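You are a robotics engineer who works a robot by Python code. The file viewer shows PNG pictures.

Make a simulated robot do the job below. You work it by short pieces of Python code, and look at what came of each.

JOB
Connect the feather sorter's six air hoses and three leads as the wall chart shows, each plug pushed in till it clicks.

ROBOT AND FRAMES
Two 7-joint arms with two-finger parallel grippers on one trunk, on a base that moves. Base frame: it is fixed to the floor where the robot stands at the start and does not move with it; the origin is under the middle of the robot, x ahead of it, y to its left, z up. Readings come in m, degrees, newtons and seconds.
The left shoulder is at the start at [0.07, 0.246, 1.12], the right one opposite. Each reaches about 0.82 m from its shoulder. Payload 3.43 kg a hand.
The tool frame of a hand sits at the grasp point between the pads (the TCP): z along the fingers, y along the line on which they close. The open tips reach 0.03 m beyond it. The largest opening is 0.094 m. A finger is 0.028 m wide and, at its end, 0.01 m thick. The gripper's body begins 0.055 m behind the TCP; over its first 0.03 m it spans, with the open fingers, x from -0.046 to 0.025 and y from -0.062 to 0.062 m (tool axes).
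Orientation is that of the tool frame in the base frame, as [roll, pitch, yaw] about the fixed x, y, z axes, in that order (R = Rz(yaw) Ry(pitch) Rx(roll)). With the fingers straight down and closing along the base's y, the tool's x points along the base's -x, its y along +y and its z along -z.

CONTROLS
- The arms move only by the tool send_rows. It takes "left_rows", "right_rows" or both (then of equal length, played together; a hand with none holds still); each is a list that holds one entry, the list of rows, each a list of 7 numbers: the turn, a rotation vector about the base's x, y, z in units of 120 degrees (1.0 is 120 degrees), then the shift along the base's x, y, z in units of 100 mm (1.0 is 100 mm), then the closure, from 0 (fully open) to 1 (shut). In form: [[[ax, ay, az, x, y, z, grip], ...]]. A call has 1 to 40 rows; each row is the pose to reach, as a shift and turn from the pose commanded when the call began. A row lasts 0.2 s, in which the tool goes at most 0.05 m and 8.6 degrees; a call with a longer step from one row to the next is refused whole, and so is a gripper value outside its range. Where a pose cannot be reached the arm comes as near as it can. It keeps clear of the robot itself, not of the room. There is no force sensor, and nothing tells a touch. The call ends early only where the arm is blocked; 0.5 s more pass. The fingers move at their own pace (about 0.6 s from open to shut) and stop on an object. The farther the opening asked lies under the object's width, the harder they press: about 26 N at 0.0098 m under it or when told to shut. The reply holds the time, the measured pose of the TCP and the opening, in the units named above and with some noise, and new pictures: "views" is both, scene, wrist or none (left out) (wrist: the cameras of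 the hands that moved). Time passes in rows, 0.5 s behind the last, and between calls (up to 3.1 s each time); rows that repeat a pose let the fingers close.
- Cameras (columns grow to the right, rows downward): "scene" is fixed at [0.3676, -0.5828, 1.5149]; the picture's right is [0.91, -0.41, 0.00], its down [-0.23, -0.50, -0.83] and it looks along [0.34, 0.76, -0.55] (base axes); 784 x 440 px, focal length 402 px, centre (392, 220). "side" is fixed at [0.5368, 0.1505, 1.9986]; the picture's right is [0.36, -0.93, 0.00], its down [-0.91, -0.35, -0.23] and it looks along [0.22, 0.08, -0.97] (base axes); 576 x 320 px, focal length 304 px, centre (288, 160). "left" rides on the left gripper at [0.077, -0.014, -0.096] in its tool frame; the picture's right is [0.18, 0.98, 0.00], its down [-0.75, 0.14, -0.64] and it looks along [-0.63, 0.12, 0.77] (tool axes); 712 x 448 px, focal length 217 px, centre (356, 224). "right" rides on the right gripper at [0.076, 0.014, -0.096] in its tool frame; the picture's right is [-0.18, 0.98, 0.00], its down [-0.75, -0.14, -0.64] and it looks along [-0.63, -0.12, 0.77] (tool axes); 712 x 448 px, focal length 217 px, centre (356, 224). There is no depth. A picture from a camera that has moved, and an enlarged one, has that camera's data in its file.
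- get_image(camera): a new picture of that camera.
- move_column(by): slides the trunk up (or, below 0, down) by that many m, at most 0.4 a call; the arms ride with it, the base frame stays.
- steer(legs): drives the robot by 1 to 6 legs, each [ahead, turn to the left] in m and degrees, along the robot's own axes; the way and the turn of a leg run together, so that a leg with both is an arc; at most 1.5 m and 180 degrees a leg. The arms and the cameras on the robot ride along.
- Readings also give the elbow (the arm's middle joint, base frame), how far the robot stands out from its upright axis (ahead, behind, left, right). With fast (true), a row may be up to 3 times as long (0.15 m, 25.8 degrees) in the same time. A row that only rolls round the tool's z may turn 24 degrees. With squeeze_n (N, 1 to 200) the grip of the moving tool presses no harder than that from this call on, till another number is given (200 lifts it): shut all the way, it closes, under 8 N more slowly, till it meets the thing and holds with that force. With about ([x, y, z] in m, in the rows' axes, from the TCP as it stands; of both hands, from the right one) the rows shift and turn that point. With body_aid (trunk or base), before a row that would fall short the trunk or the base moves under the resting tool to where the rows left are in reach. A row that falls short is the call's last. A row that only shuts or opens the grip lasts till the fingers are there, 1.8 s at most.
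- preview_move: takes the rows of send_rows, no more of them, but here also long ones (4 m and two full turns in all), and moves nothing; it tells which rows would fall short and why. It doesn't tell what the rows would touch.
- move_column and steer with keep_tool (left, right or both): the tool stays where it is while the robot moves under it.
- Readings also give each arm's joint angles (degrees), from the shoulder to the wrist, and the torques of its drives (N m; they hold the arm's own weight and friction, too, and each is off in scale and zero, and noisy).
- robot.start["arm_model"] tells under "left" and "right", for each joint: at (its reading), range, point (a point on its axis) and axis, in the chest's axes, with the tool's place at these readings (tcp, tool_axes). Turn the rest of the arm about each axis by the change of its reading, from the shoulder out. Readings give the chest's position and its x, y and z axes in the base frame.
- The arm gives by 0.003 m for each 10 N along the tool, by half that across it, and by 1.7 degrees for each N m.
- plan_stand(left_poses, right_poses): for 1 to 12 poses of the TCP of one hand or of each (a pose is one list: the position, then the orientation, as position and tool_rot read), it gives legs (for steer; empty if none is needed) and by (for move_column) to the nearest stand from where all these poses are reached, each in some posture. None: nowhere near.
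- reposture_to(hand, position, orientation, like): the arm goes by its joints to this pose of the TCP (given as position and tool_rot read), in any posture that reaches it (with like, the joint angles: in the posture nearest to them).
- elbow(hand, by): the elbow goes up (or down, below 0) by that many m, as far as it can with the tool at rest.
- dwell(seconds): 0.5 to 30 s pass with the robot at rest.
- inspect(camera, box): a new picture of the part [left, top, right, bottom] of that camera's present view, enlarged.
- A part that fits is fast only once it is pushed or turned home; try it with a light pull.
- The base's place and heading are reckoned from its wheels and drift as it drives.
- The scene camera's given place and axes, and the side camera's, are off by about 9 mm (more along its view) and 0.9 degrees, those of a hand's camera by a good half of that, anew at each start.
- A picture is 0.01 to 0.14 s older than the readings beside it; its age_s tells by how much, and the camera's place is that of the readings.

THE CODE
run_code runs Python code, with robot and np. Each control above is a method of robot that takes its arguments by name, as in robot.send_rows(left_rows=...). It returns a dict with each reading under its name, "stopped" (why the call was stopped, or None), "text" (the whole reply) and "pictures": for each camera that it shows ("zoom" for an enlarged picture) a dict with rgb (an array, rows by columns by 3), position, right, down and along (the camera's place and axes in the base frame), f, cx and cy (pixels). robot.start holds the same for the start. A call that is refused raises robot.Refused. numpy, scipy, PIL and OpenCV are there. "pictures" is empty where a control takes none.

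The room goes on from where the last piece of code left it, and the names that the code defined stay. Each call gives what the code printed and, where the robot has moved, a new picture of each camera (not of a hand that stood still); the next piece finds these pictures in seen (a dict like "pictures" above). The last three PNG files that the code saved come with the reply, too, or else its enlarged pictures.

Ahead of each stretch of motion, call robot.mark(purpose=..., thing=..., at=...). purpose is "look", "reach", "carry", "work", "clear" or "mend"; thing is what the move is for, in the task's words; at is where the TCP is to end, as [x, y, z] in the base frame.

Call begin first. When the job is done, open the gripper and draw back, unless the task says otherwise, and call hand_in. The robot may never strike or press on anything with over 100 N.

Request:
begin()

```text
The code runs in /workdir/runs/start0.
t: 0.0
left_position: [0.401, 0.462, 1.2457]
left_tool_rot: [179.8, 0.0, 180.0]
left_grip_width: 0.094
left_joint angles: [169.2, -4.1, -42.2, 83.7, 46.2, -110.7, -5.3]
left_joint torques: [6.14, -6.04, -2.8, -7.09, 0.03, -0.17, 0.11]
left_elbow: [0.1444, 0.2447, 1.3964]
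right_position: [0.357, -0.0108, 1.2443]
right_tool_rot: [-179.9, 0.0, -180.0]
right_grip_width: 0.0938
right_joint angles: [140.9, 19.4, 86.0, 89.3, 92.1, 129.0, -152.5]
right_joint torques: [9.01, 2.62, 8.23, -3.44, 0.13, 0.1, 0.09]
right_elbow: [0.248, -0.3161, 1.3388]
trunk travel left (down, up): [-0.7, 0.14]
robot x, y, heading: [-0.0003, -0.0034, -0.2]
stands out: [0.453, 0.272, 0.523, 0.378]
chest position: [0.0007, -0.0006, 1.1192]
chest axes: [[1.0, 0.0, -0.0001], [0.0, 1.0, -0.0001], [0.0001, 0.0001, 1.0]]
at 0 s; pictures: scene, right, left, side
```

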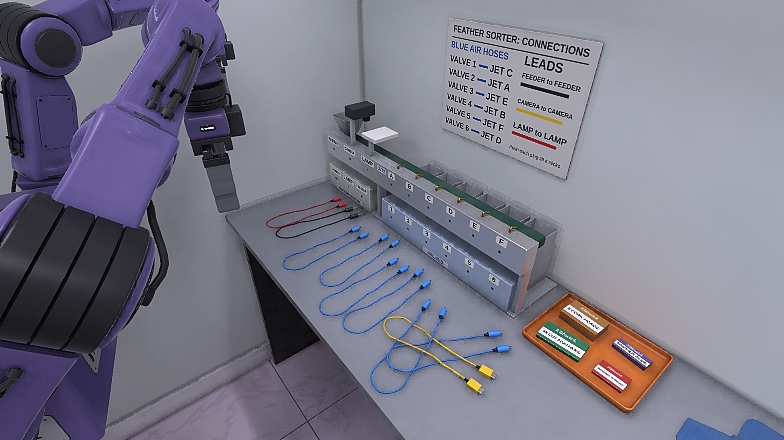

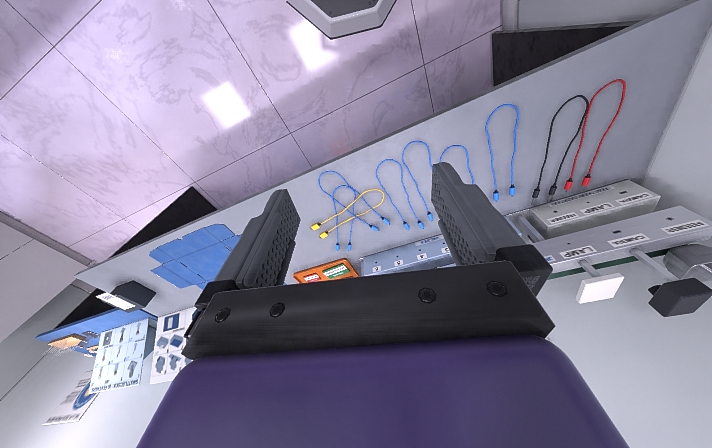

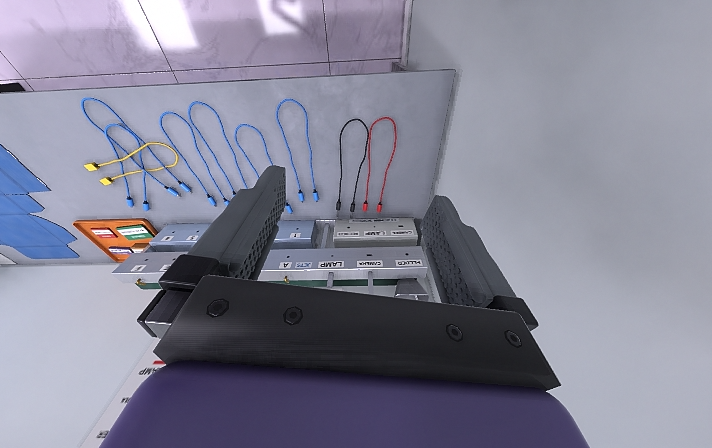

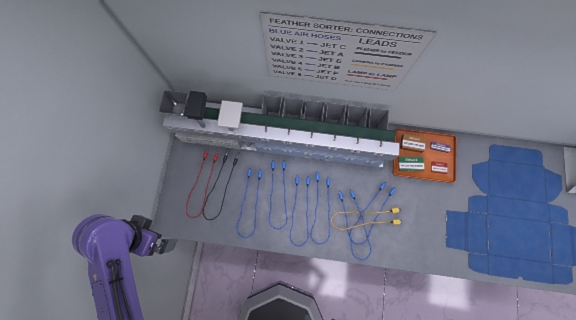

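```python
import json
print(robot.start.keys())
for k,v in robot.start['pictures'].items():
    print(k,{a:b for a,b in v.items() if a!='rgb'})
print(json.dumps(robot.start['arm_model'],default=lambda o:np.array(o).tolist()))
r=robot.inspect(camera='scene',box=[430,10,620,190])
r=robot.inspect(camera='scene',box=[310,90,450,240])
r=robot.inspect(camera='scene',box=[370,160,570,330])
print(r['text'])
```

```text
dict_keys(['stopped', 'text', 't', 'left_position', 'left_tool_rot', 'left_grip_width', 'left_joint angles', 'left_joint torques', 'left_elbow', 'right_position', 'right_tool_rot', 'right_grip_width', 'right_joint angles', 'right_joint torques', 'right_elbow', 'trunk travel left (down, up)', 'robot x, y, heading', 'stands out', 'chest position', 'chest axes', 'pictures', 'arm_model'])
scene {'position': array([ 0.3676, -0.5828,  1.5149]), 'right': array([ 0.9102, -0.4141,  0.    ]), 'down': array([-0.2296, -0.5046, -0.8323]), 'along': array([ 0.3446,  0.7576, -0.5544]), 'f': 402.3, 'cx': 392.0, 'cy': 220.0, 'age_s': 0.054}
right {'position': array([0.2822, 0.0056, 1.3405]), 'right': array([0.1841, 0.9829, 0.0017]), 'down': array([ 0.7537, -0.1423,  0.6416]), 'along': array([ 0.6309, -0.1168, -0.767 ]), 'f': 217.1, 'cx': 356.0, 'cy': 224.0, 'age_s': 0.046}
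left {'position': array([0.323 , 0.4462, 1.3409]), 'right': array([-1.842e-01,  9.829e-01, -1.000e-04]), 'down': array([0.7528, 0.1411, 0.6429]), 'along': array([ 0.632 ,  0.1183, -0.7659]), 'f': 217.1, 'cx': 356.0, 'cy': 224.0, 'age_s': 0.053}
side {'position': array([0.5368, 0.1505, 1.9986]), 'right': array([ 0.3636, -0.9315,  0.    ]), 'down': array([-0.906 , -0.3537, -0.2325]), 'along': array([ 0.2166,  0.0845, -0.9726]), 'f': 304.4, 'cx': 288.0, 'cy': 160.0, 'age_s': 0.032}
{"left": {"at": [169.2, -4.15, -42.19, 83.73, 46.18, -110.65, -5.28], "range": [[-66.0, 170.0], [-23.0, 147.0], [-147.0, 147.0], [2.0, 144.0], [-164.0, 164.0], [-164.0, 164.0], [-172.0, 172.0]], "point": [[0.0699, 0.177, 0.0001], [0.0699, 0.2462, 0.0001], [0.0861, 0.2399, 0.0852], [0.1458, 0.2451, 0.2811], [0.2295, 0.3112, 0.312], [0.4007, 0.4608, 0.3158], [0.4009, 0.4609, 0.2608]], "axis": [[0.0, -1.0, -0.0001], [-0.9823, 0.0, 0.1872], [-0.1867, 0.0724, -0.9797], [-0.6497, 0.739, 0.1784], [-0.7529, -0.6579, -0.0166], [0.0786, -0.8628, 0.4994], [-0.0021, -0.0011, 1.0]], "slides": [false, false, false, false, false, false, false], "tcp": [0.4011, 0.461, 0.1258], "tool_axes": [[-1.0, 0.0001, -0.0021], [0.0, 1.0, 0.0011], [0.0021, 0.0011, -1.0]]}, "right": {"at": [140.87, 19.42, 86.02, 89.28, 92.05, 129.03, -152.48], "range": [[-66.0, 170.0], [-23.0, 147.0], [-147.0, 147.0], [2.0, 144.0], [-164.0, 164.0], [-164.0, 164.0], [-172.0, 172.0]], "point": [[0.0699, -0.1772, 0.0001], [0.0699, -0.2464, 0.0001], [0.1216, -0.2753, 0.0636], [0.25, -0.3148, 0.2182], [0.2965, -0.2248, 0.2637], [0.3581, -0.0118, 0.3143], [0.358, -0.0117, 0.2593]], "axis": [[0.0, -1.0, -0.0001], [0.7758, 0.0001, -0.631], [0.5951, -0.3326, 0.7316], [-0.7593, 0.0655, 0.6474], [0.2707, 0.9366, 0.2227], [-0.4003, 0.7685, -0.4993], [-0.0006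, 0.0009, -1.0]], "slides": [false, false, false, false, false, false, false], "tcp": [0.358, -0.0116, 0.1243], "tool_axes": [[-1.0, 0.0001, 0.0006], [0.0001, 1.0, 0.0009], [-0.0006, 0.0009, -1.0]]}}
2.59 times; it has an f, cx and cy of its own
at 0 s; pictures: 002_zoom.png, 003_zoom.png, 004_zoom.png
```

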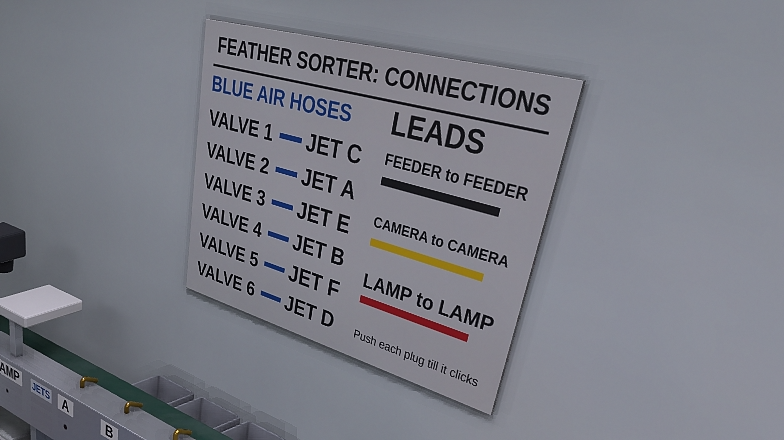

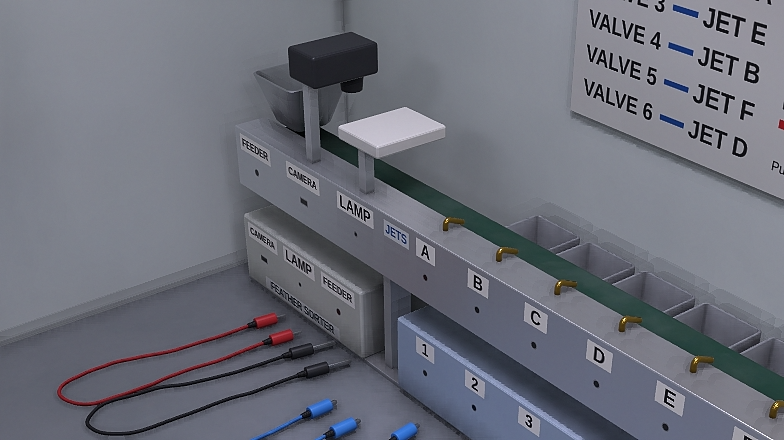

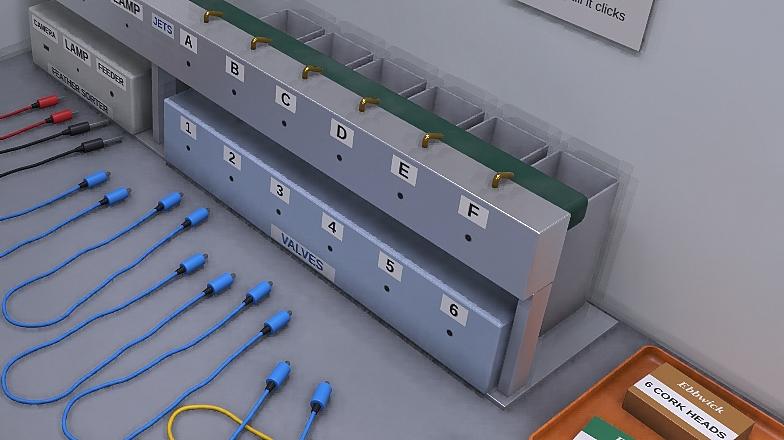

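```python
r=robot.inspect(camera='scene',box=[350,280,550,400])
r=robot.inspect(camera='side',box=[170,120,310,250])
r=robot.inspect(camera='side',box=[270,140,420,270])
```

```text
at 0 s; pictures: 005_zoom.png, 006_zoom.png, 007_zoom.png
```

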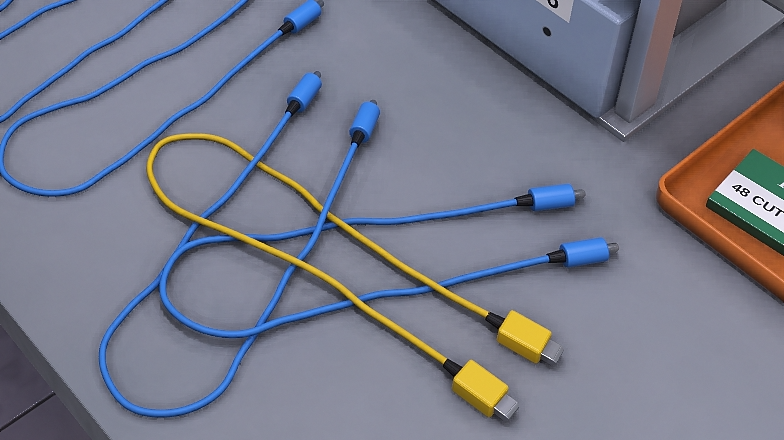

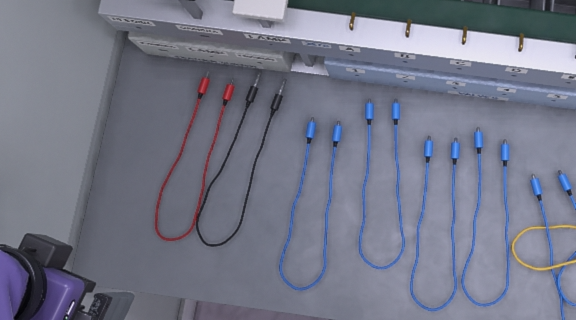

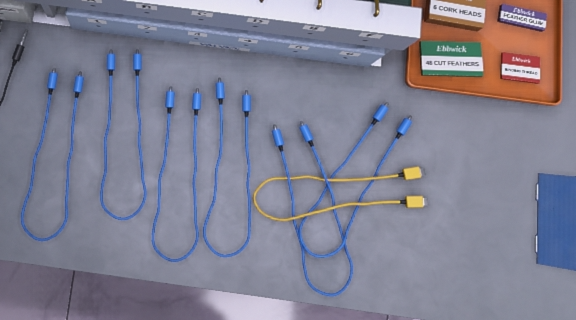

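```python
from PIL import Image, ImageDraw
import cv2
from scipy.spatial.transform import Rotation as Rot
np.set_printoptions(precision=4,suppress=True,linewidth=160)
Z={}
def zoom(name,cam,box):
    r=robot.inspect(camera=cam,box=box)
    p=r['pictures']['zoom']; Z[name]=p
    return p
def ray(p,u,v):
    d=np.array(p['along'])+np.array(p['right'])*(u-p['cx'])/p['f']+np.array(p['down'])*(v-p['cy'])/p['f']
    return np.array(p['position']),d/np.linalg.norm(d)
def proj(p,X):
    d=np.array(X)-p['position']; z=d@p['along']
    return np.array([p['cx']+p['f']*(d@p['right'])/z,p['cy']+p['f']*(d@p['down'])/z])
def tri(rays):
    A=np.zeros((3,3));b=np.zeros(3)
    for o,d in rays:
        M=np.eye(3)-np.outer(d,d);A+=M;b+=M@o
    X=np.linalg.solve(A,b)
    return X,[np.linalg.norm(np.cross(X-o,d)) for o,d in rays]
def onplane(r,n,c):
    o,d=r; return o+d*(c-o@n)/(d@n)
zoom('s1','scene',[315,120,445,193])
zoom('s2','scene',[315,150,445,223])
zoom('l1','left',[310,190,430,266+10])
for k in Z: print(k,{a:b for a,b in Z[k].items() if a!='rgb'},Z[k]['rgb'].shape)
```

```text
s1 {'position': array([ 0.3676, -0.5828,  1.5149]), 'right': array([ 0.9102, -0.4141,  0.    ]), 'down': array([-0.2296, -0.5046, -0.8323]), 'along': array([ 0.3446,  0.7576, -0.5544]), 'f': 2424.8, 'cx': 464.3, 'cy': 602.7, 'age_s': 0.054} (440, 784, 3)
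s2 {'position': array([ 0.3676, -0.5828,  1.5149]), 'right': array([ 0.9102, -0.4141,  0.    ]), 'down': array([-0.2296, -0.5046, -0.8323]), 'along': array([ 0.3446,  0.7576, -0.5544]), 'f': 2424.8, 'cx': 464.3, 'cy': 421.9, 'age_s': 0.054} (440, 784, 3)
l1 {'position': array([0.323 , 0.4462, 1.3409]), 'right': array([-0.1842,  0.9829, -0.0001]), 'down': array([0.7528, 0.1411, 0.6429]), 'along': array([ 0.632 ,  0.1183, -0.7659]), 'f': 1130.8, 'cx': 283.1, 'cy': 177.1, 'age_s': 0.053} (448, 712, 3)
at 0 s; pictures: 008_zoom.png, 009_zoom.png, 010_zoom.png
```

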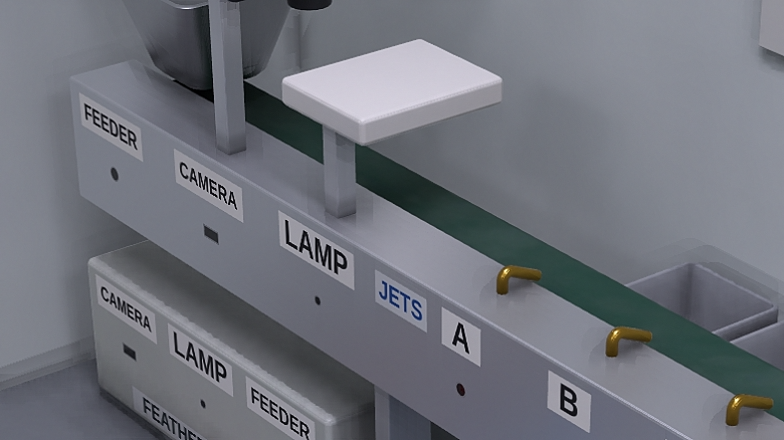

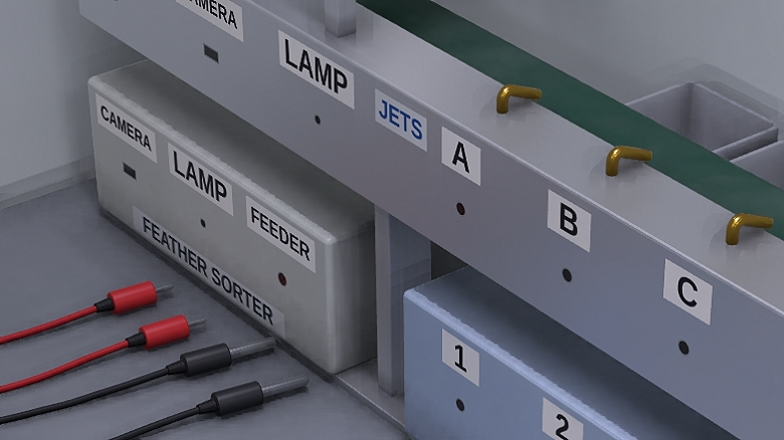

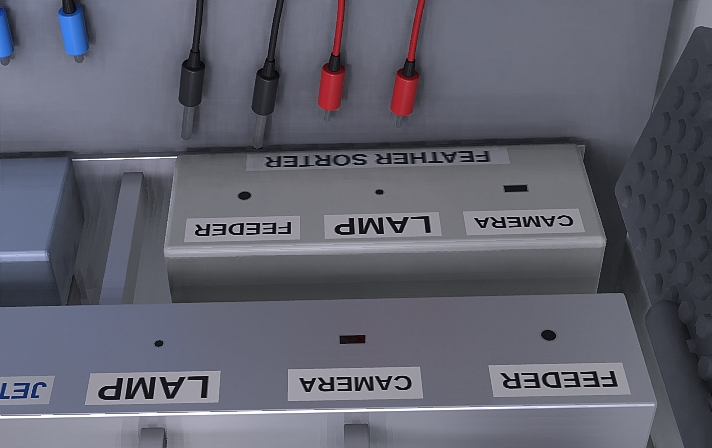

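```python
zoom('l2','left',[250,190,370,276])
zoom('l3','left',[110,190,230,286])
zoom('r1','right',[520,165,680,270])
```

```text
at 0 s; pictures: 011_zoom.png, 012_zoom.png, 013_zoom.png
```

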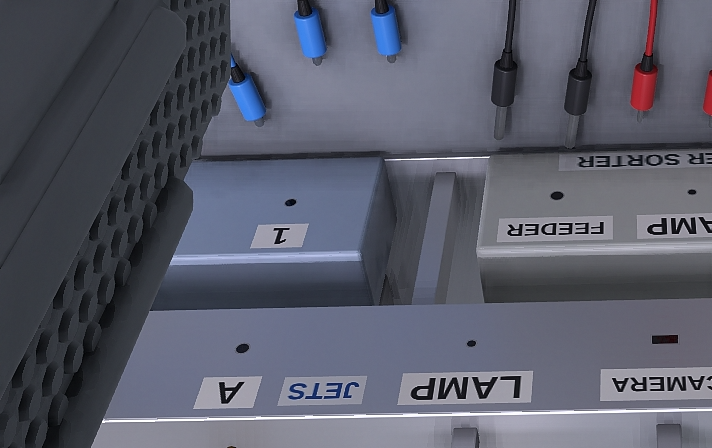

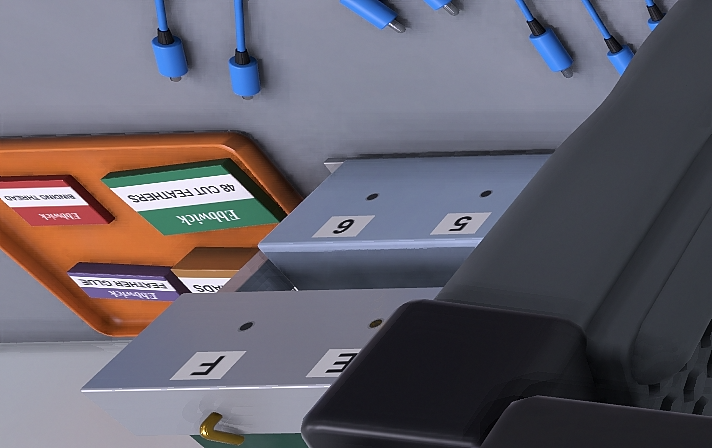

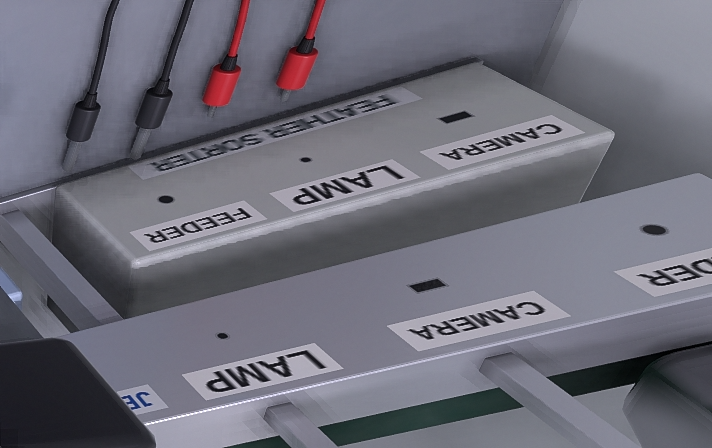

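```python
zoom('r2','right',[345,210,465,290])
zoom('s3','scene',[380,175,510,248])
zoom('s4','scene',[420,225,550,298])
```

```text
at 0 s; pictures: 014_zoom.png, 015_zoom.png, 016_zoom.png
```

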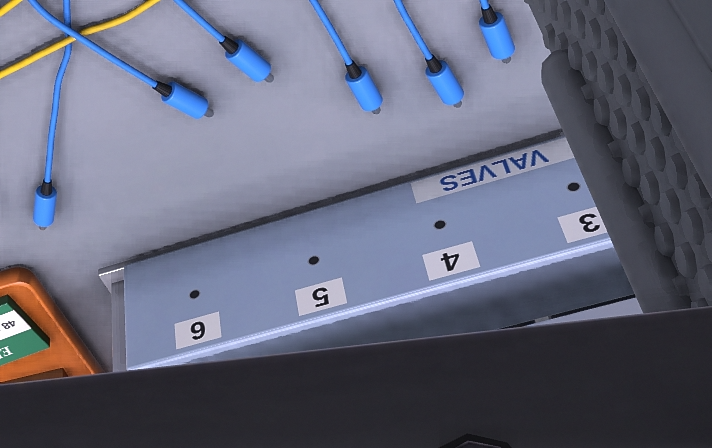

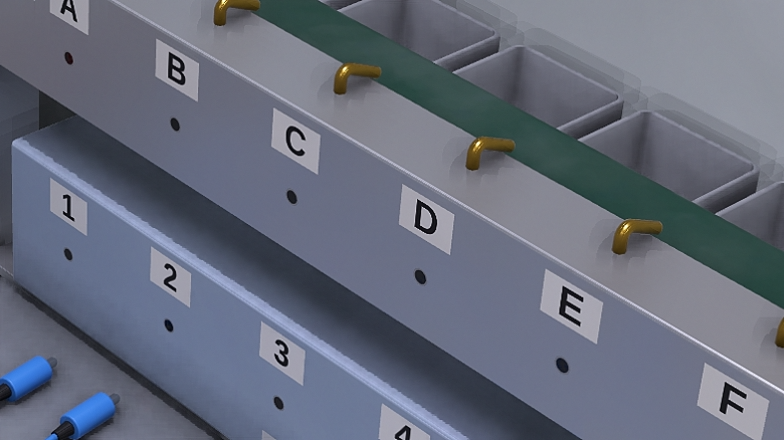

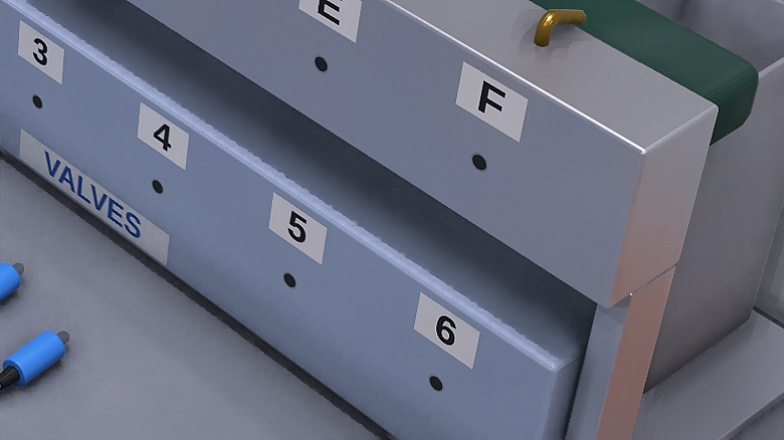

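```python
def dark_c(p,u,v,rad=14):
    g=p['rgb'].astype(float).mean(2) if isinstance(p,dict) else p
    u=int(round(u));v=int(round(v))
    v0=max(v-rad,0);u0=max(u-rad,0)
    w=g[v0:v+rad+1,u0:u+rad+1]
    bg=np.median(np.r_[w[0],w[-1],w[:,0],w[:,-1]]); lo=np.percentile(w,2)
    m=np.clip((bg-w)/(bg-lo)-0.25,0,0.4)/0.4
    from scipy import ndimage as ni
    L,n=ni.label(m>0); 
    l=L[v-v0,u-u0]
    if l==0: l=1+np.argmax([m[L==i+1].sum() for i in range(n)])
    m=m*(L==l)
    yy,xx=np.mgrid[:w.shape[0],:w.shape[1]]
    return np.array([u0+(m*xx).sum()/m.sum()+0.5,v0+(m*yy).sum()/m.sum()+0.5]),m.sum()
obs0={'uF':[('s1',114,174),('l1',548,335),('r1',654,229)],
'uC':[('s1',211,234),('l1',352,339),('r1',427,285)],
'uL':[('s1',317,300),('l1',158,343),('r1',222,336)],
'lC':[('s2',129,171),('l1',515,188),('r1',455,117)],
'lL':[('s2',203,223),('l1',379,192),('r1',305,159)],
'lF':[('s2',282,279),('l1',244,195),('r1',166,199)],
'A':[('s2',460,209),('l2',242,348)],'B':[('s3',175,124)],'C':[('s3',292,197)],'D':[('s3',420,277)],
'E':[('s3',562,365),('l3',376,323)],'F':[('s4',479,162),('l3',246,326)],
'1':[('s2',460,405),('l2',290,202)],'2':[('s3',168,325)],'3':[('s3',279,403),('r2',573,186)],'4':[('s4',157,186),('r2',440,224)],
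'5':[('s4',290,280),('r2',313,260),('l3',486,194)],'6':[('s4',436,383),('r2',194,294),('l3',372,197)]}
obs={}
for k,l in obs0.items():
    obs[k]=[(n,*dark_c(Z[n],u,v,22 if k in('uC','lC') else 15)[0]) for n,u,v in l]
    if len(l)>1:
        X,e=tri([ray(Z[n],u,v) for n,u,v in obs[k]]); print(k,X,np.array(e))
zoom('d1','side',[185,140,281,193])
zoom('d2','side',[260,150,356,203])
zoom('d3','side',[325,175,421,232])
```

```text
uF [0.7156 0.6539 0.9574] [0.0021 0.0014 0.0032]
uC [0.7389 0.5586 0.9563] [0.002  0.0011 0.0029]
uL [0.7622 0.4632 0.9552] [0.0019 0.0011 0.0025]
lC [0.7159 0.6554 0.844 ] [0.0022 0.0014 0.0032]
lL [0.7344 0.579  0.8433] [0.002  0.0012 0.003 ]
lF [0.753  0.5026 0.8425] [0.0019 0.0012 0.0028]
A [0.7891 0.3496 0.9547] [0.0012 0.0012]
E [0.8629 0.0429 0.9514] [0.0027 0.0027]
F [ 0.8813 -0.0337  0.9508] [0.0031 0.0031]
1 [0.7891 0.3508 0.8416] [0.0013 0.0013]
3 [0.8252 0.1943 0.8434] [0.0009 0.0009]
4 [0.844  0.1186 0.8425] [0.0008 0.0008]
5 [0.8631 0.0436 0.8389] [0.0025 0.0015 0.0035]
6 [ 0.8815 -0.0328  0.8383] [0.0027 0.0015 0.004 ]
at 0 s; pictures: 017_zoom.png, 018_zoom.png, 019_zoom.png
```

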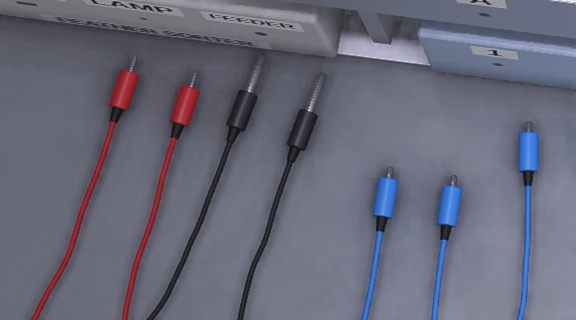

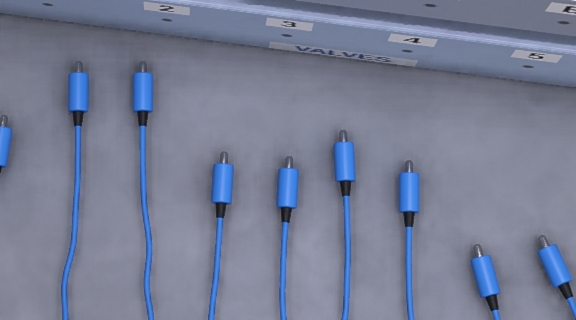

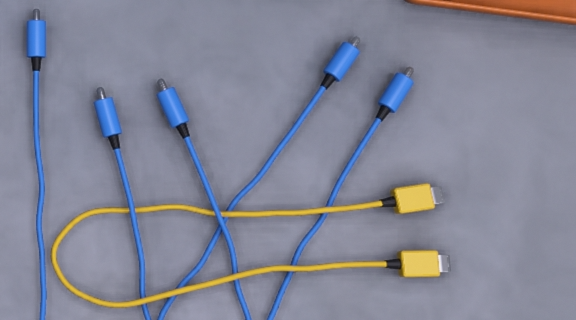

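```python
zoom('s5','scene',[365,305,495,378])
zoom('r3','right',[300,160,420,236])
zoom('s6','scene',[160,120,290,220])
```

```text
at 0 s; pictures: 020_zoom.png, 021_zoom.png, 022_zoom.png
```

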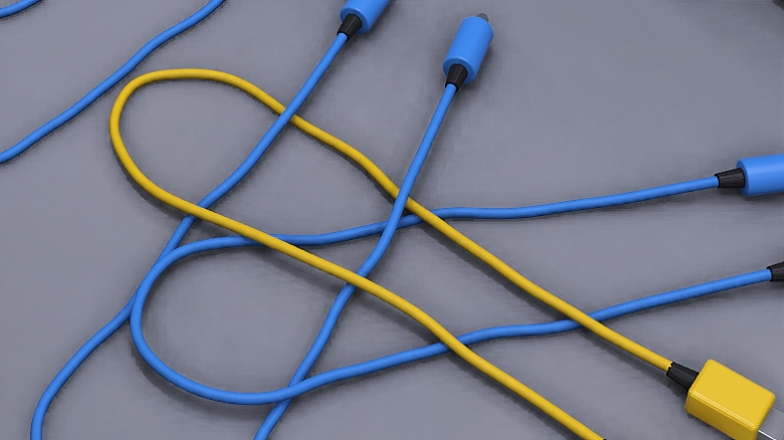

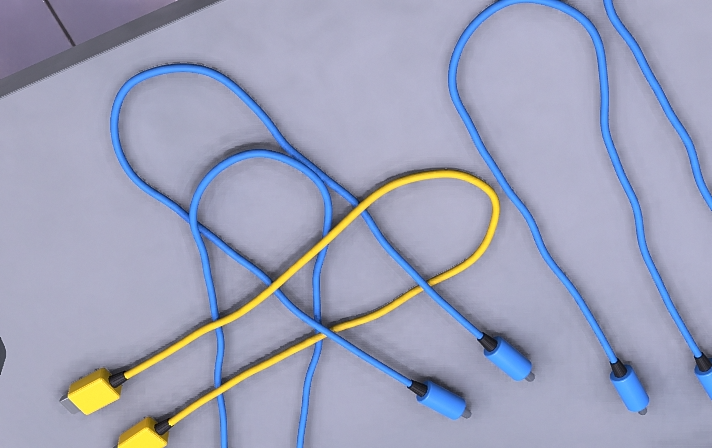

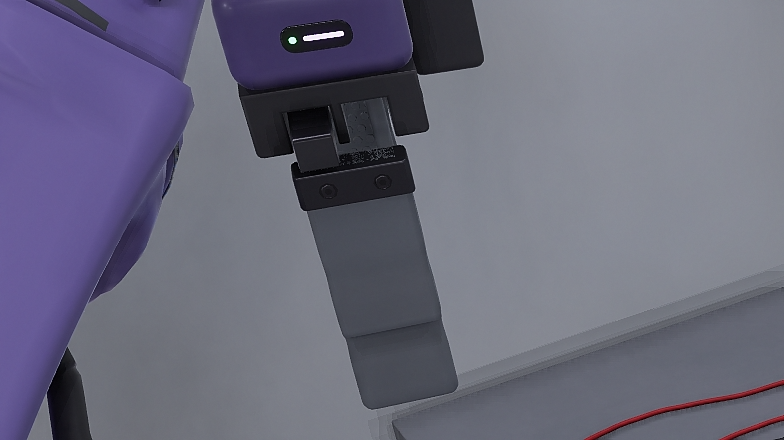

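```python
from scipy import ndimage as ni
from scipy.optimize import least_squares
import matplotlib
```

```text
Traceback (most recent call last):
  File "code8", line 4, in <module>
    import matplotlib
ModuleNotFoundError: No module named 'matplotlib'
at 0 s; pictures: none, as the robot has not moved
```

```python
import os
def save(name,rgb): Image.fromarray(np.ascontiguousarray(rgb).astype(np.uint8)).save(name+'.png')
def cmask(rgb,col):
    r,g,b=[rgb[...,i].astype(float) for i in range(3)]
    if col=='b': return (b-r>70)&(b-g>30)
    if col=='r': return (r-g>50)&(r-b>35)&(g<110)
    if col=='y': return (r-b>60)&(g-b>45)
    if col=='k': return (r+g+b<215)
def blobs(p,col,k):
    m=cmask(p['rgb'],col).astype(np.uint8)
    m=ni.binary_fill_holes(cv2.morphologyEx(m,cv2.MORPH_CLOSE,np.ones((3,3),np.uint8))).astype(np.uint8) if False else m
    o=cv2.morphologyEx(m,cv2.MORPH_OPEN,cv2.getStructuringElement(cv2.MORPH_ELLIPSE,(k,k)))
    L,n=ni.label(o); out=[]
    for i in range(1,n+1):
        yy,xx=np.nonzero(L==i)
        if len(xx)<k*k*1.2 or len(xx)>6000: continue
        C=np.cov(xx,yy);w,V=np.linalg.eigh(C)
        out.append((round(xx.mean()+.5,1),round(yy.mean()+.5,1),round(np.sqrt(12*w[1]),1),round(np.sqrt(12*w[0]),1),round(np.degrees(np.arctan2(V[1,1],V[0,1]))%180,1)))
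    return [tuple(float(a) for a in t) for t in sorted(out)]
zoom('s7','scene',[310,185,440,258])
zoom('s8','scene',[355,245,485,318])
zoom('s9','scene',[420,322,550,395])
for n in ['d1','d2','d3','s7','s8','s9','l1','l2','l3','r1','r2','r3']:
    for c in 'bryk':
        b=blobs(Z[n],c,9 if n[0]=='d' else 13)
        if b: print(n,c,b)
```

```text
d1 b [(385.9, 197.3, 38.0, 19.6, 99.1), (449.8, 206.0, 38.6, 19.8, 99.7), (528.8, 151.8, 38.0, 19.9, 91.2)]
d1 r [(124.4, 89.8, 37.6, 19.6, 109.3), (185.1, 105.8, 37.5, 19.4, 109.0)]
d1 k [(116.2, 113.7, 14.6, 14.0, 101.4), (176.9, 130.2, 14.9, 10.4, 110.3), (236.1, 105.8, 33.1, 10.4, 110.3), (242.8, 118.9, 54.8, 11.6, 119.0), (257.4, 54.8, 18.9, 13.4, 153.7), (296.4, 127.5, 29.7, 8.1, 111.6), (302.5, 139.3, 54.0, 11.9, 119.8), (341.6, 18.6, 16.1, 11.4, 63.3), (381.2, 223.2, 13.0, 9.8, 101.0), (445.2, 232.2, 13.0, 9.8, 101.0), (528.0, 178.0, 12.1, 9.3, 90.0)]
d2 b [(4.9, 144.6, 38.2, 10.1, 93.7), (78.7, 91.8, 38.0, 19.9, 91.4), (143.0, 91.8, 38.5, 19.7, 89.9), (222.7, 183.3, 39.2, 20.0, 94.1), (287.9, 187.6, 38.6, 20.1, 93.3), (344.7, 161.4, 39.0, 20.1, 87.4), (409.5, 192.1, 38.9, 20.6, 89.6), (485.6, 276.1, 39.8, 20.4, 73.2), (554.9, 265.4, 40.3, 20.6, 64.1)]
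d2 k [(78.0, 118.0, 12.1, 9.3, 90.0), (142.8, 117.8, 11.9, 9.0, 97.9), (220.8, 209.3, 12.9, 9.0, 96.4), (285.9, 214.3, 12.8, 9.1, 95.5), (345.6, 187.6, 11.9, 9.6, 88.3), (409.0, 219.0, 12.1, 9.3, 90.0), (492.4, 302.2, 13.4, 9.5, 66.9), (565.7, 290.4, 13.6, 9.7, 60.1)]
d3 b [(36.5, 38.5, 35.9, 18.6, 90.0), (108.0, 117.1, 37.2, 19.1, 74.2), (173.0, 107.1, 37.5, 19.2, 64.1), (342.6, 60.6, 35.9, 19.5, 126.9), (396.8, 91.7, 35.9, 19.8, 122.7)]
d3 r [(532.1, 6.5, 103.9, 13.5, 3.8)]
d3 y [(413.7, 198.6, 37.0, 25.9, 175.0), (419.7, 263.7, 37.9, 26.3, 2.7)]
d3 k [(36.2, 62.8, 12.0, 8.9, 82.0), (183.1, 130.3, 11.8, 8.8, 51.9), (328.0, 80.1, 12.2, 9.3, 123.3), (383.3, 112.0, 12.5, 9.5, 132.1), (390.1, 202.1, 12.4, 9.7, 8.0), (394.7, 264.0, 13.5, 9.6, 4.4)]
s7 b [(276.3, 265.0, 46.7, 24.4, 158.3), (324.7, 304.1, 47.5, 25.0, 157.7), (450.8, 315.4, 44.4, 25.5, 150.2), (513.3, 352.2, 45.4, 26.0, 149.1)]
s7 r [(164.3, 85.1, 42.4, 21.1, 165.2), (196.6, 119.4, 43.0, 21.6, 164.1)]
s7 k [(160.7, 95.3, 73.6, 17.7, 168.1), (165.4, 174.1, 32.7, 11.9, 163.1), (180.4, 37.9, 30.9, 10.8, 33.7), (185.7, 131.6, 64.5, 16.8, 171.1), (215.7, 64.0, 40.6, 11.6, 33.6), (248.9, 282.3, 20.2, 19.5, 0.6), (255.8, 151.1, 135.8, 19.7, 167.5), (264.7, 194.6, 70.6, 20.6, 168.1), (296.7, 322.5, 20.7, 19.7, 165.4), (394.1, 81.9, 171.1, 25.9, 88.7), (426.3, 336.0, 20.0, 19.1, 88.1), (438.4, 26.1, 40.1, 19.8, 31.1), (488.8, 374.2, 21.2, 19.4, 99.8)]
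s8 b [(232.1, 98.7, 50.0, 28.0, 151.2), (296.7, 145.1, 51.0, 29.1, 149.9), (386.5, 165.1, 49.9, 29.3, 144.9), (429.4, 234.3, 52.8, 30.6, 146.6), (432.5, 357.3, 51.9, 32.9, 127.6), (531.0, 404.9, 50.2, 33.6, 115.3)]
s8 y [(247.7, 435.7, 73.4, 9.1, 179.9)]
s8 k [(204.5, 121.1, 22.0, 21.3, 39.0), (217.2, 11.9, 20.1, 18.4, 104.4), (268.9, 168.6, 23.0, 22.1, 59.5), (361.6, 189.9, 22.3, 20.1, 66.7), (403.1, 260.1, 24.5, 21.8, 67.2), (413.9, 390.1, 26.6, 20.5, 64.1), (517.9, 433.5, 18.7, 13.6, 176.2), (726.9, 38.2, 138.2, 36.3, 31.6)]
s9 b [(59.9, 122.7, 24.6, 14.8, 144.2), (446.5, 70.1, 68.0, 36.7, 175.6), (500.6, 160.4, 70.6, 38.9, 173.0)]
s9 r [(706.4, 132.3, 196.7, 15.1, 37.2)]
s9 y [(324.9, 383.8, 81.3, 59.6, 39.0), (397.6, 299.5, 78.8, 57.4, 32.0)]
s9 k [(276.7, 353.6, 28.3, 25.2, 17.2), (347.5, 277.0, 27.6, 26.9, 24.2), (400.7, 82.4, 28.9, 23.0, 27.3), (454.0, 173.7, 29.0, 25.1, 9.8), (700.2, 145.7, 209.8, 15.5, 37.5), (741.8, 107.1, 99.6, 14.8, 32.4)]
l1 b [(5.1, 39.8, 37.1, 10.7, 85.5), (73.4, 34.4, 40.6, 22.4, 77.7)]
l1 r [(330.4, 90.7, 37.1, 21.7, 96.5), (403.7, 96.2, 36.7, 21.5, 100.4)]
l1 k [(59.7, 260.0, 138.3, 62.8, 115.1), (71.9, 6.0, 18.2, 12.5, 176.2), (194.8, 78.5, 53.5, 25.7, 100.8), (268.7, 87.1, 54.6, 25.5, 102.5), (338.0, 65.6, 20.7, 17.5, 162.7), (412.2, 72.1, 21.4, 18.2, 12.6)]
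l2 b [(247.9, 100.8, 39.1, 21.5, 62.7), (310.7, 36.8, 40.1, 22.7, 75.5), (386.1, 34.5, 40.4, 22.4, 77.7)]
l2 r [(643.2, 90.9, 37.0, 21.6, 97.9)]
l2 k [(197.7, 129.0, 15.3, 12.9, 50.3), (202.7, 35.8, 37.6, 19.7, 151.3), (240.3, 73.5, 16.6, 15.4, 162.2), (307.7, 7.4, 19.7, 14.8, 167.0), (385.5, 6.3, 20.6, 12.5, 179.8), (507.5, 78.3, 54.6, 25.4, 101.0), (581.4, 87.0, 54.3, 25.7, 103.3), (595.8, 288.4, 231.5, 24.4, 179.1), (651.3, 66.3, 22.1, 18.2, 15.4)]
l3 b [(170.2, 60.8, 32.8, 25.8, 57.5), (244.2, 80.0, 30.6, 25.5, 64.6), (370.7, 11.8, 46.6, 19.3, 22.1), (551.7, 52.4, 40.7, 21.2, 51.1), (621.4, 59.9, 20.2, 16.6, 134.8)]
l3 r [(30.9, 216.3, 20.3, 13.6, 40.6), (33.3, 173.8, 64.8, 25.7, 177.8), (71.0, 280.0, 189.7, 43.5, 35.9), (90.1, 217.9, 23.9, 21.8, 24.0), (155.7, 157.4, 106.0, 17.6, 175.2), (217.0, 241.1, 100.3, 20.6, 168.6)]
l3 y [(71.4, 163.2, 139.4, 26.1, 179.4), (112.1, 242.3, 145.1, 39.7, 0.6), (138.5, 309.5, 40.6, 14.9, 3.3)]
l3 k [(55.7, 279.4, 38.5, 11.4, 39.8), (96.4, 315.3, 46.0, 13.3, 43.0), (170.3, 37.9, 22.6, 14.5, 177.9), (223.5, 254.1, 58.8, 13.7, 1.0), (246.7, 58.5, 21.8, 13.3, 2.7), (259.0, 192.4, 55.7, 13.3, 45.9), (270.0, 169.5, 99.1, 24.0, 47.2), (286.9, 441.4, 34.8, 13.7, 1.8), (356.2, 277.8, 191.5, 21.8, 179.5), (361.2, 441.1, 117.9, 14.0, 3.0)]
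r1 r [(220.7, 88.3, 36.4, 24.8, 119.6), (296.0, 71.3, 38.1, 25.6, 124.2)]
r1 k [(81.9, 117.6, 51.7, 22.6, 107.0), (97.2, 268.4, 140.8, 32.0, 42.6), (152.8, 104.3, 52.6, 24.2, 110.6), (227.0, 64.0, 16.4, 15.9, 63.3), (269.1, 443.5, 36.9, 9.9, 177.2), (303.2, 46.9, 17.8, 16.8, 162.1), (420.6, 416.9, 186.3, 23.2, 168.3), (519.4, 73.3, 37.3, 17.2, 19.5)]
r2 b [(44.2, 210.6, 29.8, 20.5, 97.3), (187.6, 102.6, 39.1, 21.8, 26.5), (251.0, 63.9, 39.1, 22.8, 37.3), (366.3, 93.4, 35.2, 22.6, 57.1), (447.1, 87.0, 35.7, 23.2, 56.4), (498.8, 40.5, 36.3, 24.5, 66.5)]
r2 r [(43.3, 346.4, 89.2, 69.5, 74.5)]
r2 y [(29.6, 297.3, 33.3, 15.6, 41.6), (39.1, 361.4, 77.5, 16.9, 160.7)]
r2 k [(25.8, 272.8, 18.1, 12.2, 32.8), (78.1, 336.2, 81.9, 14.6, 54.8), (444.0, 325.0, 19.3, 13.8, 7.8), (472.5, 319.9, 24.4, 21.8, 166.4), (505.6, 311.3, 31.9, 21.5, 18.0), (577.9, 293.6, 104.7, 25.5, 164.7), (707.0, 210.8, 28.1, 10.3, 85.1)]
r3 b [(308.9, 170.1, 47.3, 14.3, 37.8), (444.1, 402.7, 41.2, 23.0, 25.4), (510.6, 361.8, 41.4, 24.1, 37.6), (631.9, 392.7, 37.2, 23.9, 57.7), (706.7, 381.5, 22.3, 11.6, 81.8)]
r3 y [(93.1, 392.7, 42.5, 33.8, 161.3), (142.5, 437.0, 41.0, 25.2, 176.4)]
at 0 s; pictures: 023_zoom.png, 024_zoom.png, 025_zoom.png
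```

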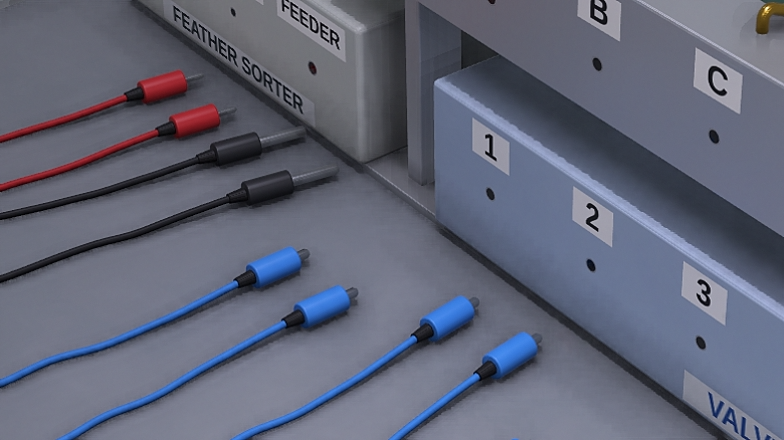

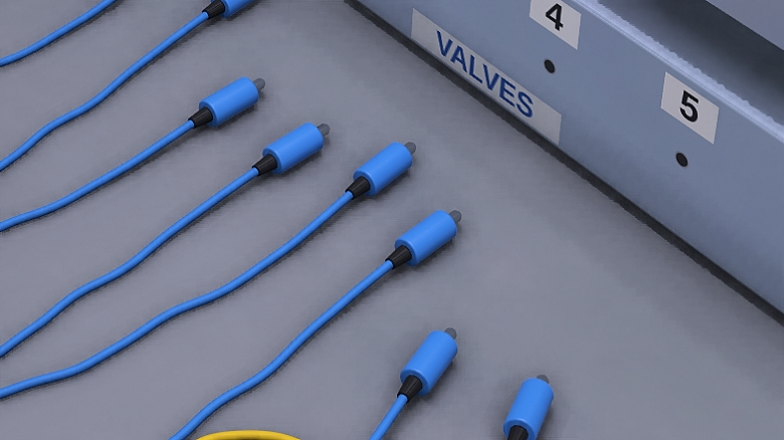

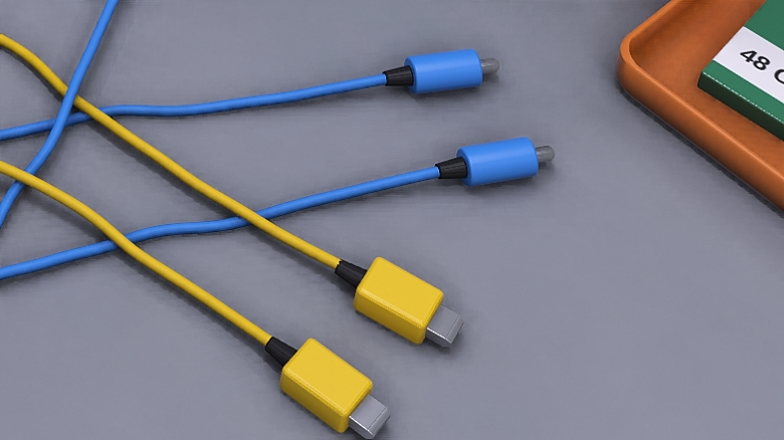

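```python
pobs={'R1':[('d1',124.4,89.8),('s7',164.3,85.1),('l1',403.7,96.2),('r1',296,71.3)],
'R2':[('d1',185.1,105.8),('s7',196.6,119.4),('l1',330.4,90.7),('r1',220.7,88.3)],
'H1a':[('d1',385.9,197.3),('s7',276.3,265),('l2',386.1,34.5)],
'H1b':[('d1',449.8,206),('s7',324.7,304.1),('l2',310.7,36.8)],
'H2a':[('d2',78.7,91.8),('s7',450.8,315.4),('l2',247.9,100.8)],
'H2b':[('d2',143,91.8),('s7',513.3,352.2)],
'H3a':[('d2',222.7,183.3),('s8',232.1,98.7)],
'H3b':[('d2',287.9,187.6),('s8',296.7,145.1),('r2',498.8,40.5)],
'H4a':[('d2',344.7,161.4),('s8',386.5,165.1),('r2',447.1,87)],
'H4b':[('d2',409.5,192.1),('s8',429.4,234.3),('r2',366.3,93.4),('l3',551.7,52.4)],
'H5a':[('d3',108,117.1),('s8',432.5,357.3),('r2',251,63.9)],
'H5b':[('d3',173,107.1),('s8',531,404.9),('r2',187.6,102.6)],
'H6a':[('d3',342.6,60.6),('s9',446.5,70.1),('r2',44.2,210.6),('l3',244.2,80)],
'H6b':[('d3',396.8,91.7),('s9',500.6,160.4),('l3',170.2,60.8)],
'Y1':[('d3',413.7,198.6),('s9',397.6,299.5)],
'Y2':[('d3',419.7,263.7),('s9',324.9,383.8),('r3',93.1,392.7)]}
camof={'s':'scene','d':'side','l':'left','r':'right'}
CAMS=['scene','side','left','right']
def corr(p,c):
    # c: translation and rotation in the camera's own axes
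    R=np.array([p['right'],p['down'],p['along']]).T
    U,_,Vt=np.linalg.svd(R);R=U@Vt
    R2=R@Rot.from_rotvec(c[3:6]).as_matrix()
    q=dict(p);q['position']=np.array(p['position'])+R@c[:3];q['right'],q['down'],q['along']=R2.T
    return q
SK=list(obs.keys());PK=list(pobs.keys())
lower=['lC','lL','lF','1','2','3','4','5','6'];upper=['uF','uC','uL','A','B','C','D','E','F']
def unpack(x):
    cc={c:x[6*i:6*i+6] for i,c in enumerate(CAMS)}
    ox,oy,yaw,zl,zu,zp,du=x[24:31]
    n=np.array([np.cos(yaw),np.sin(yaw),0]);t=np.array([-np.sin(yaw),np.cos(yaw),0])
    S={k:np.array([ox,oy,zl if k in lower else zu])+t*x[31+i]+(n*du if k in upper else 0) for i,k in enumerate(SK)}
    j=31+len(SK)
    P={k:np.array([x[j+2*i],x[j+2*i+1],zp]) for i,k in enumerate(PK)}
    return cc,S,P,n,t
def res(x):
    cc,S,P,n,t=unpack(x);r=[]
    for k in SK:
        for nme,u,v in obs[k]: r+=list((proj(corr(Z[nme],cc[camof[nme[0]]]),S[k])-[u,v])/0.4)
    for k in PK:
        for nme,u,v in pobs[k]: r+=list((proj(corr(Z[nme],cc[camof[nme[0]]]),P[k])-[u,v])/(1.0 if nme[0] in 'sd' else 2.5))
    for c in CAMS:
        s=1 if c in('scene','side') else .55
        r+=list(cc[c][:3]/(0.006*s))+list(cc[c][3:]/np.radians(0.55*s))
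    r.append(x[31+SK.index('1')]*1e4)
    return np.array(r)
s0={'uF':.312,'uC':.214,'uL':.116,'lC':.312,'lL':.234,'lF':.156}
for i,k in enumerate('ABCDEF'): s0[k]=-.079*i;s0[str(i+1)]=-.079*i
x0=np.r_[np.zeros(24),.789,.35,np.radians(13.5),.842,.955,.79,0,[s0[k] for k in SK],np.concatenate([tri([ray(Z[n],u,v) for n,u,v in pobs[k]])[0][:2] for k in PK])]
sol=least_squares(res,x0,x_scale=0.001)
cc,S0,P0,n0,t0=unpack(sol.x)
print(np.sqrt(np.mean(sol.fun**2)),np.abs(sol.fun).max())
for c in CAMS: print(c,cc[c][:3]*1000,np.degrees(cc[c][3:]))
print(sol.x[24:31],np.degrees(sol.x[26]))
cov=np.linalg.inv(sol.jac.T@sol.jac);print(np.sqrt(np.diag(cov))[24:31])
for k in SK: print(k,S0[k],round((S0[k]-S0['1'])@t0,4))
for k in PK: print(k,P0[k],np.array([(P0[k]-S0['1'])@n0,(P0[k]-S0['1'])@t0]))
```

```text
0.484155898265336 2.1810693030395925
scene [ 1.1058 -4.7679 -2.7129] [-0.4676  0.2837  0.152 ]
side [-4.3753  0.3149  0.8968] [-0.0579 -0.2636  0.3556]
left [-0.8063 -0.8787  2.5953] [-0.1595 -0.2273 -0.6021]
right [-0.7471  0.1099 -1.4526] [-0.1289 -0.238  -0.0141]
[0.7963 0.3472 0.234  0.8367 0.9504 0.7953 0.0001] 13.407471811286483
[0.0037 0.0028 0.0032 0.0043 0.0038 0.0044 0.0004]
uF [0.7228 0.6558 0.9504] 0.3173
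uC [0.7458 0.5592 0.9504] 0.2179
uL [0.7688 0.4626 0.9504] 0.1186
lC [0.7227 0.6559 0.8367] 0.3174
lL [0.7411 0.5786 0.8367] 0.2379
lF [0.7595 0.5014 0.8367] 0.1585
A [0.7964 0.3468 0.9504] -0.0004
B [0.8148 0.2698 0.9504] -0.0796
C [0.8332 0.1926 0.9504] -0.1589
D [0.8516 0.1156 0.9504] -0.2381
E [0.8699 0.0387 0.9504] -0.3172
F [ 0.8882 -0.0382  0.9504] -0.3962
1 [0.7963 0.3472 0.8367] 0.0
2 [0.8146 0.2701 0.8367] -0.0792
3 [0.833  0.193  0.8367] -0.1585
4 [0.8513 0.1161 0.8367] -0.2376
5 [0.8697 0.0391 0.8367] -0.3167
6 [ 0.888  -0.0378  0.8367] -0.3957
R1 [0.6992 0.5853 0.7953] [-0.0392  0.2541]
R2 [0.7039 0.542  0.7953] [-0.0447  0.211 ]
H1a [0.6946 0.3902 0.7953] [-0.0889  0.0654]
H1b [0.7047 0.3479 0.7953] [-0.0889  0.022 ]
H2a [0.7583 0.3124 0.7953] [-0.045 -0.025]
H2b [0.7739 0.2719 0.7953] [-0.0392 -0.068 ]
H3a [0.7348 0.1996 0.7953] [-0.094  -0.1293]
H3b [0.7477 0.1581 0.7953] [-0.0911 -0.1727]
H4a [0.778  0.129  0.7953] [-0.0683 -0.208 ]
H4b [0.7739 0.0817 0.7953] [-0.0833 -0.253 ]
H5a [0.7398 0.0172 0.7953] [-0.1315 -0.3079]
H5b [ 0.7628 -0.0223  0.7953] [-0.1183 -0.3517]
H6a [ 0.8355 -0.1256  0.7953] [-0.0715 -0.4689]
H6b [ 0.8281 -0.1675  0.7953] [-0.0884 -0.508 ]
Y1 [ 0.7599 -0.1997  0.7953] [-0.1621 -0.5235]
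Y2 [ 0.7189 -0.2161  0.7953] [-0.2058 -0.53  ]
at 0 s; pictures: none, as the robot has not moved
```

```python
O=S0['1'].copy();O[2]=0
def W(a,b,z): return O+n0*a+t0*b+np.array([0,0,z])
def toS(X): X=np.array(X);return np.array([(X-O)@n0,(X-O)@t0,X[2]])
def ortho(ps,z,a0=-0.9,a1=0.25,b0=-0.9,b1=0.7,res=0.0016):
    A,B=np.meshgrid(np.arange(a1,a0,-res),np.arange(b1,b0,-res),indexing='ij')
    X=O+A[...,None]*n0+B[...,None]*t0+np.array([0,0,z])
    out=np.zeros(A.shape+(3,),np.uint8)
    for p in ps:
        d=X-p['position'];zz=d@p['along'];u=p['cx']+p['f']*(d@p['right'])/zz-.5;v=p['cy']+p['f']*(d@p['down'])/zz-.5
        im=cv2.remap(p['rgb'],u.astype(np.float32),v.astype(np.float32),cv2.INTER_LINEAR)
        ok=(zz>0)&(u>=0)&(v>=0)&(u<p['rgb'].shape[1]-1)&(v<p['rgb'].shape[0]-1)
        out[ok]=im[ok]
    for a in np.arange(np.ceil(a0*10)/10,a1,0.1):
        y=int((a1-a)/res);cv2.line(out,(0,y),(12,y),(255,255,0),1);cv2.putText(out,'%.1f'%a,(14,y+4),0,0.4,(255,255,0),1)
    for b in np.arange(np.ceil(b0*10)/10,b1,0.1):
        x=int((b1-b)/res);cv2.line(out,(x,0),(x,12),(255,255,0),1);cv2.putText(out,'%.1f'%b,(x-12,26),0,0.4,(255,255,0),1)
    return out
ZT=0.7887
ps=[corr(robot.start['pictures']['side'],cc['side'])]+[corr(Z[k],cc['side']) for k in['d1','d2','d3']]
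save('top',ortho(ps,ZT+0.002))
sc=corr(robot.start['pictures']['scene'],cc['scene']);sd=ps[0];lf=corr(robot.start['pictures']['left'],cc['left'])
zv=np.array([0,0,1.])
print('table corner',toS(onplane(ray(sc,224,215),zv,ZT)),toS(onplane(ray(lf,455,69),zv,ZT)),'edge',toS(onplane(ray(sc,405,440),zv,ZT)))
print('robot',toS([0,0,0]),'left tcp',toS([.401,.462,1.2457]),'right',toS([.357,-.0108,1.244]))
print('wall/floor',toS(onplane(ray(sc,110,435),zv,0)),toS(onplane(ray(sc,268,362),zv,0)),toS(onplane(ray(lf,400,62),zv,0)),toS(onplane(ray(lf,405,0),zv,0)))
print('leg',toS(onplane(ray(sc,276,364),zv,0)),toS(onplane(ray(sc,320,340),zv,0)))
zoom('d4','side',[150,200,400,320])
zoom('s10','scene',[0,200,400,440])
```

```text
table corner [-0.3818  0.408   0.7887] [-0.3834  0.4016  0.7887] edge [-0.3805 -0.5248  0.7887]
robot [-0.8551 -0.1531  0.    ] left tcp [-0.3579  0.2034  1.2457] right [-0.5103 -0.2464  1.244 ]
wall/floor [-0.971   0.4786  0.    ] [-0.3689  0.415   0.    ] [-0.3474  0.4057  0.    ] [-0.5618  0.4085  0.    ]
leg [-0.3455  0.3834  0.    ] [-0.1274  0.3785  0.    ]
at 0 s; pictures: top.png
```

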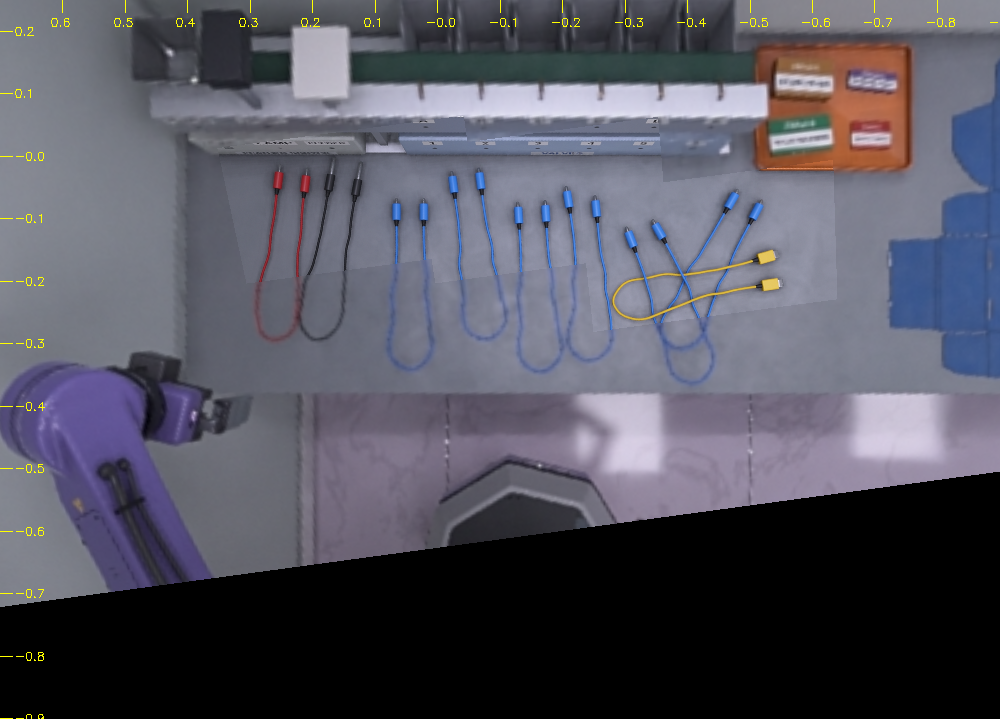

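```python
for i in range(4):
    r=robot.get_image(camera='left')
    p=r['pictures']['left']
    print({k:v for k,v in r.items() if k not in('pictures','text')},p['position'],p['along'],p['rgb'][100:102,100])
print(r['text'])
p=zoom('g1','scene',[120,0,300,220])
# side profile of right gripper on plane y=const
def prof(p,tcp,y,res=0.0005):
    xs=np.arange(-0.16,0.16,res);zs=np.arange(0.32,-0.05,-res)
    X=np.stack(np.broadcast_arrays(tcp[0]+xs[None,:],y,tcp[2]+zs[:,None]),-1)
    d=X-p['position'];zz=d@p['along'];u=p['cx']+p['f']*(d@p['right'])/zz-.5;v=p['cy']+p['f']*(d@p['down'])/zz-.5
    im=cv2.remap(p['rgb'],u.astype(np.float32),v.astype(np.float32),cv2.INTER_LINEAR)
    im=(255*(im/255.)**0.6).astype(np.uint8)
    for x in np.arange(-0.15,0.16,0.025):
        i=int((x+0.16)/res);im[::4,i]=(255,255,0);cv2.putText(im,'%d'%round(x*1000),(i-10,12),0,.35,(255,0,0))
    for z in np.arange(-0.025,0.31,0.025):
        i=int((0.32-z)/res);im[i,::4]=(255,255,0);cv2.putText(im,'%d'%round(z*1000),(2,i),0,.35,(255,0,0))
    return im
save('prof',prof(corr(p,cc['scene']),[.358,-.0116,1.2437],-.0116-0.03))
save('d4',Z['d4']['rgb']);save('s10',Z['s10']['rgb'])
```

```text
{'stopped': None, 'taken': ''} [0.323  0.4462 1.3409] [ 0.632   0.1183 -0.7659] [[123 138 175]
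 [ 39  66 121]]
{'stopped': None, 'taken': ''} [0.323  0.4462 1.3409] [ 0.632   0.1183 -0.7659] [[125 141 178]
 [ 39  68 122]]
{'stopped': None, 'taken': ''} [0.323  0.4462 1.3409] [ 0.632   0.1183 -0.7659] [[129 145 184]
 [ 40  69 125]]
{'stopped': None, 'taken': ''} [0.323  0.4462 1.3409] [ 0.632   0.1183 -0.7659] [[146 164 202]
 [ 49  80 134]]
taken
at 0 s; pictures: prof.png, d4.png, s10.png
```

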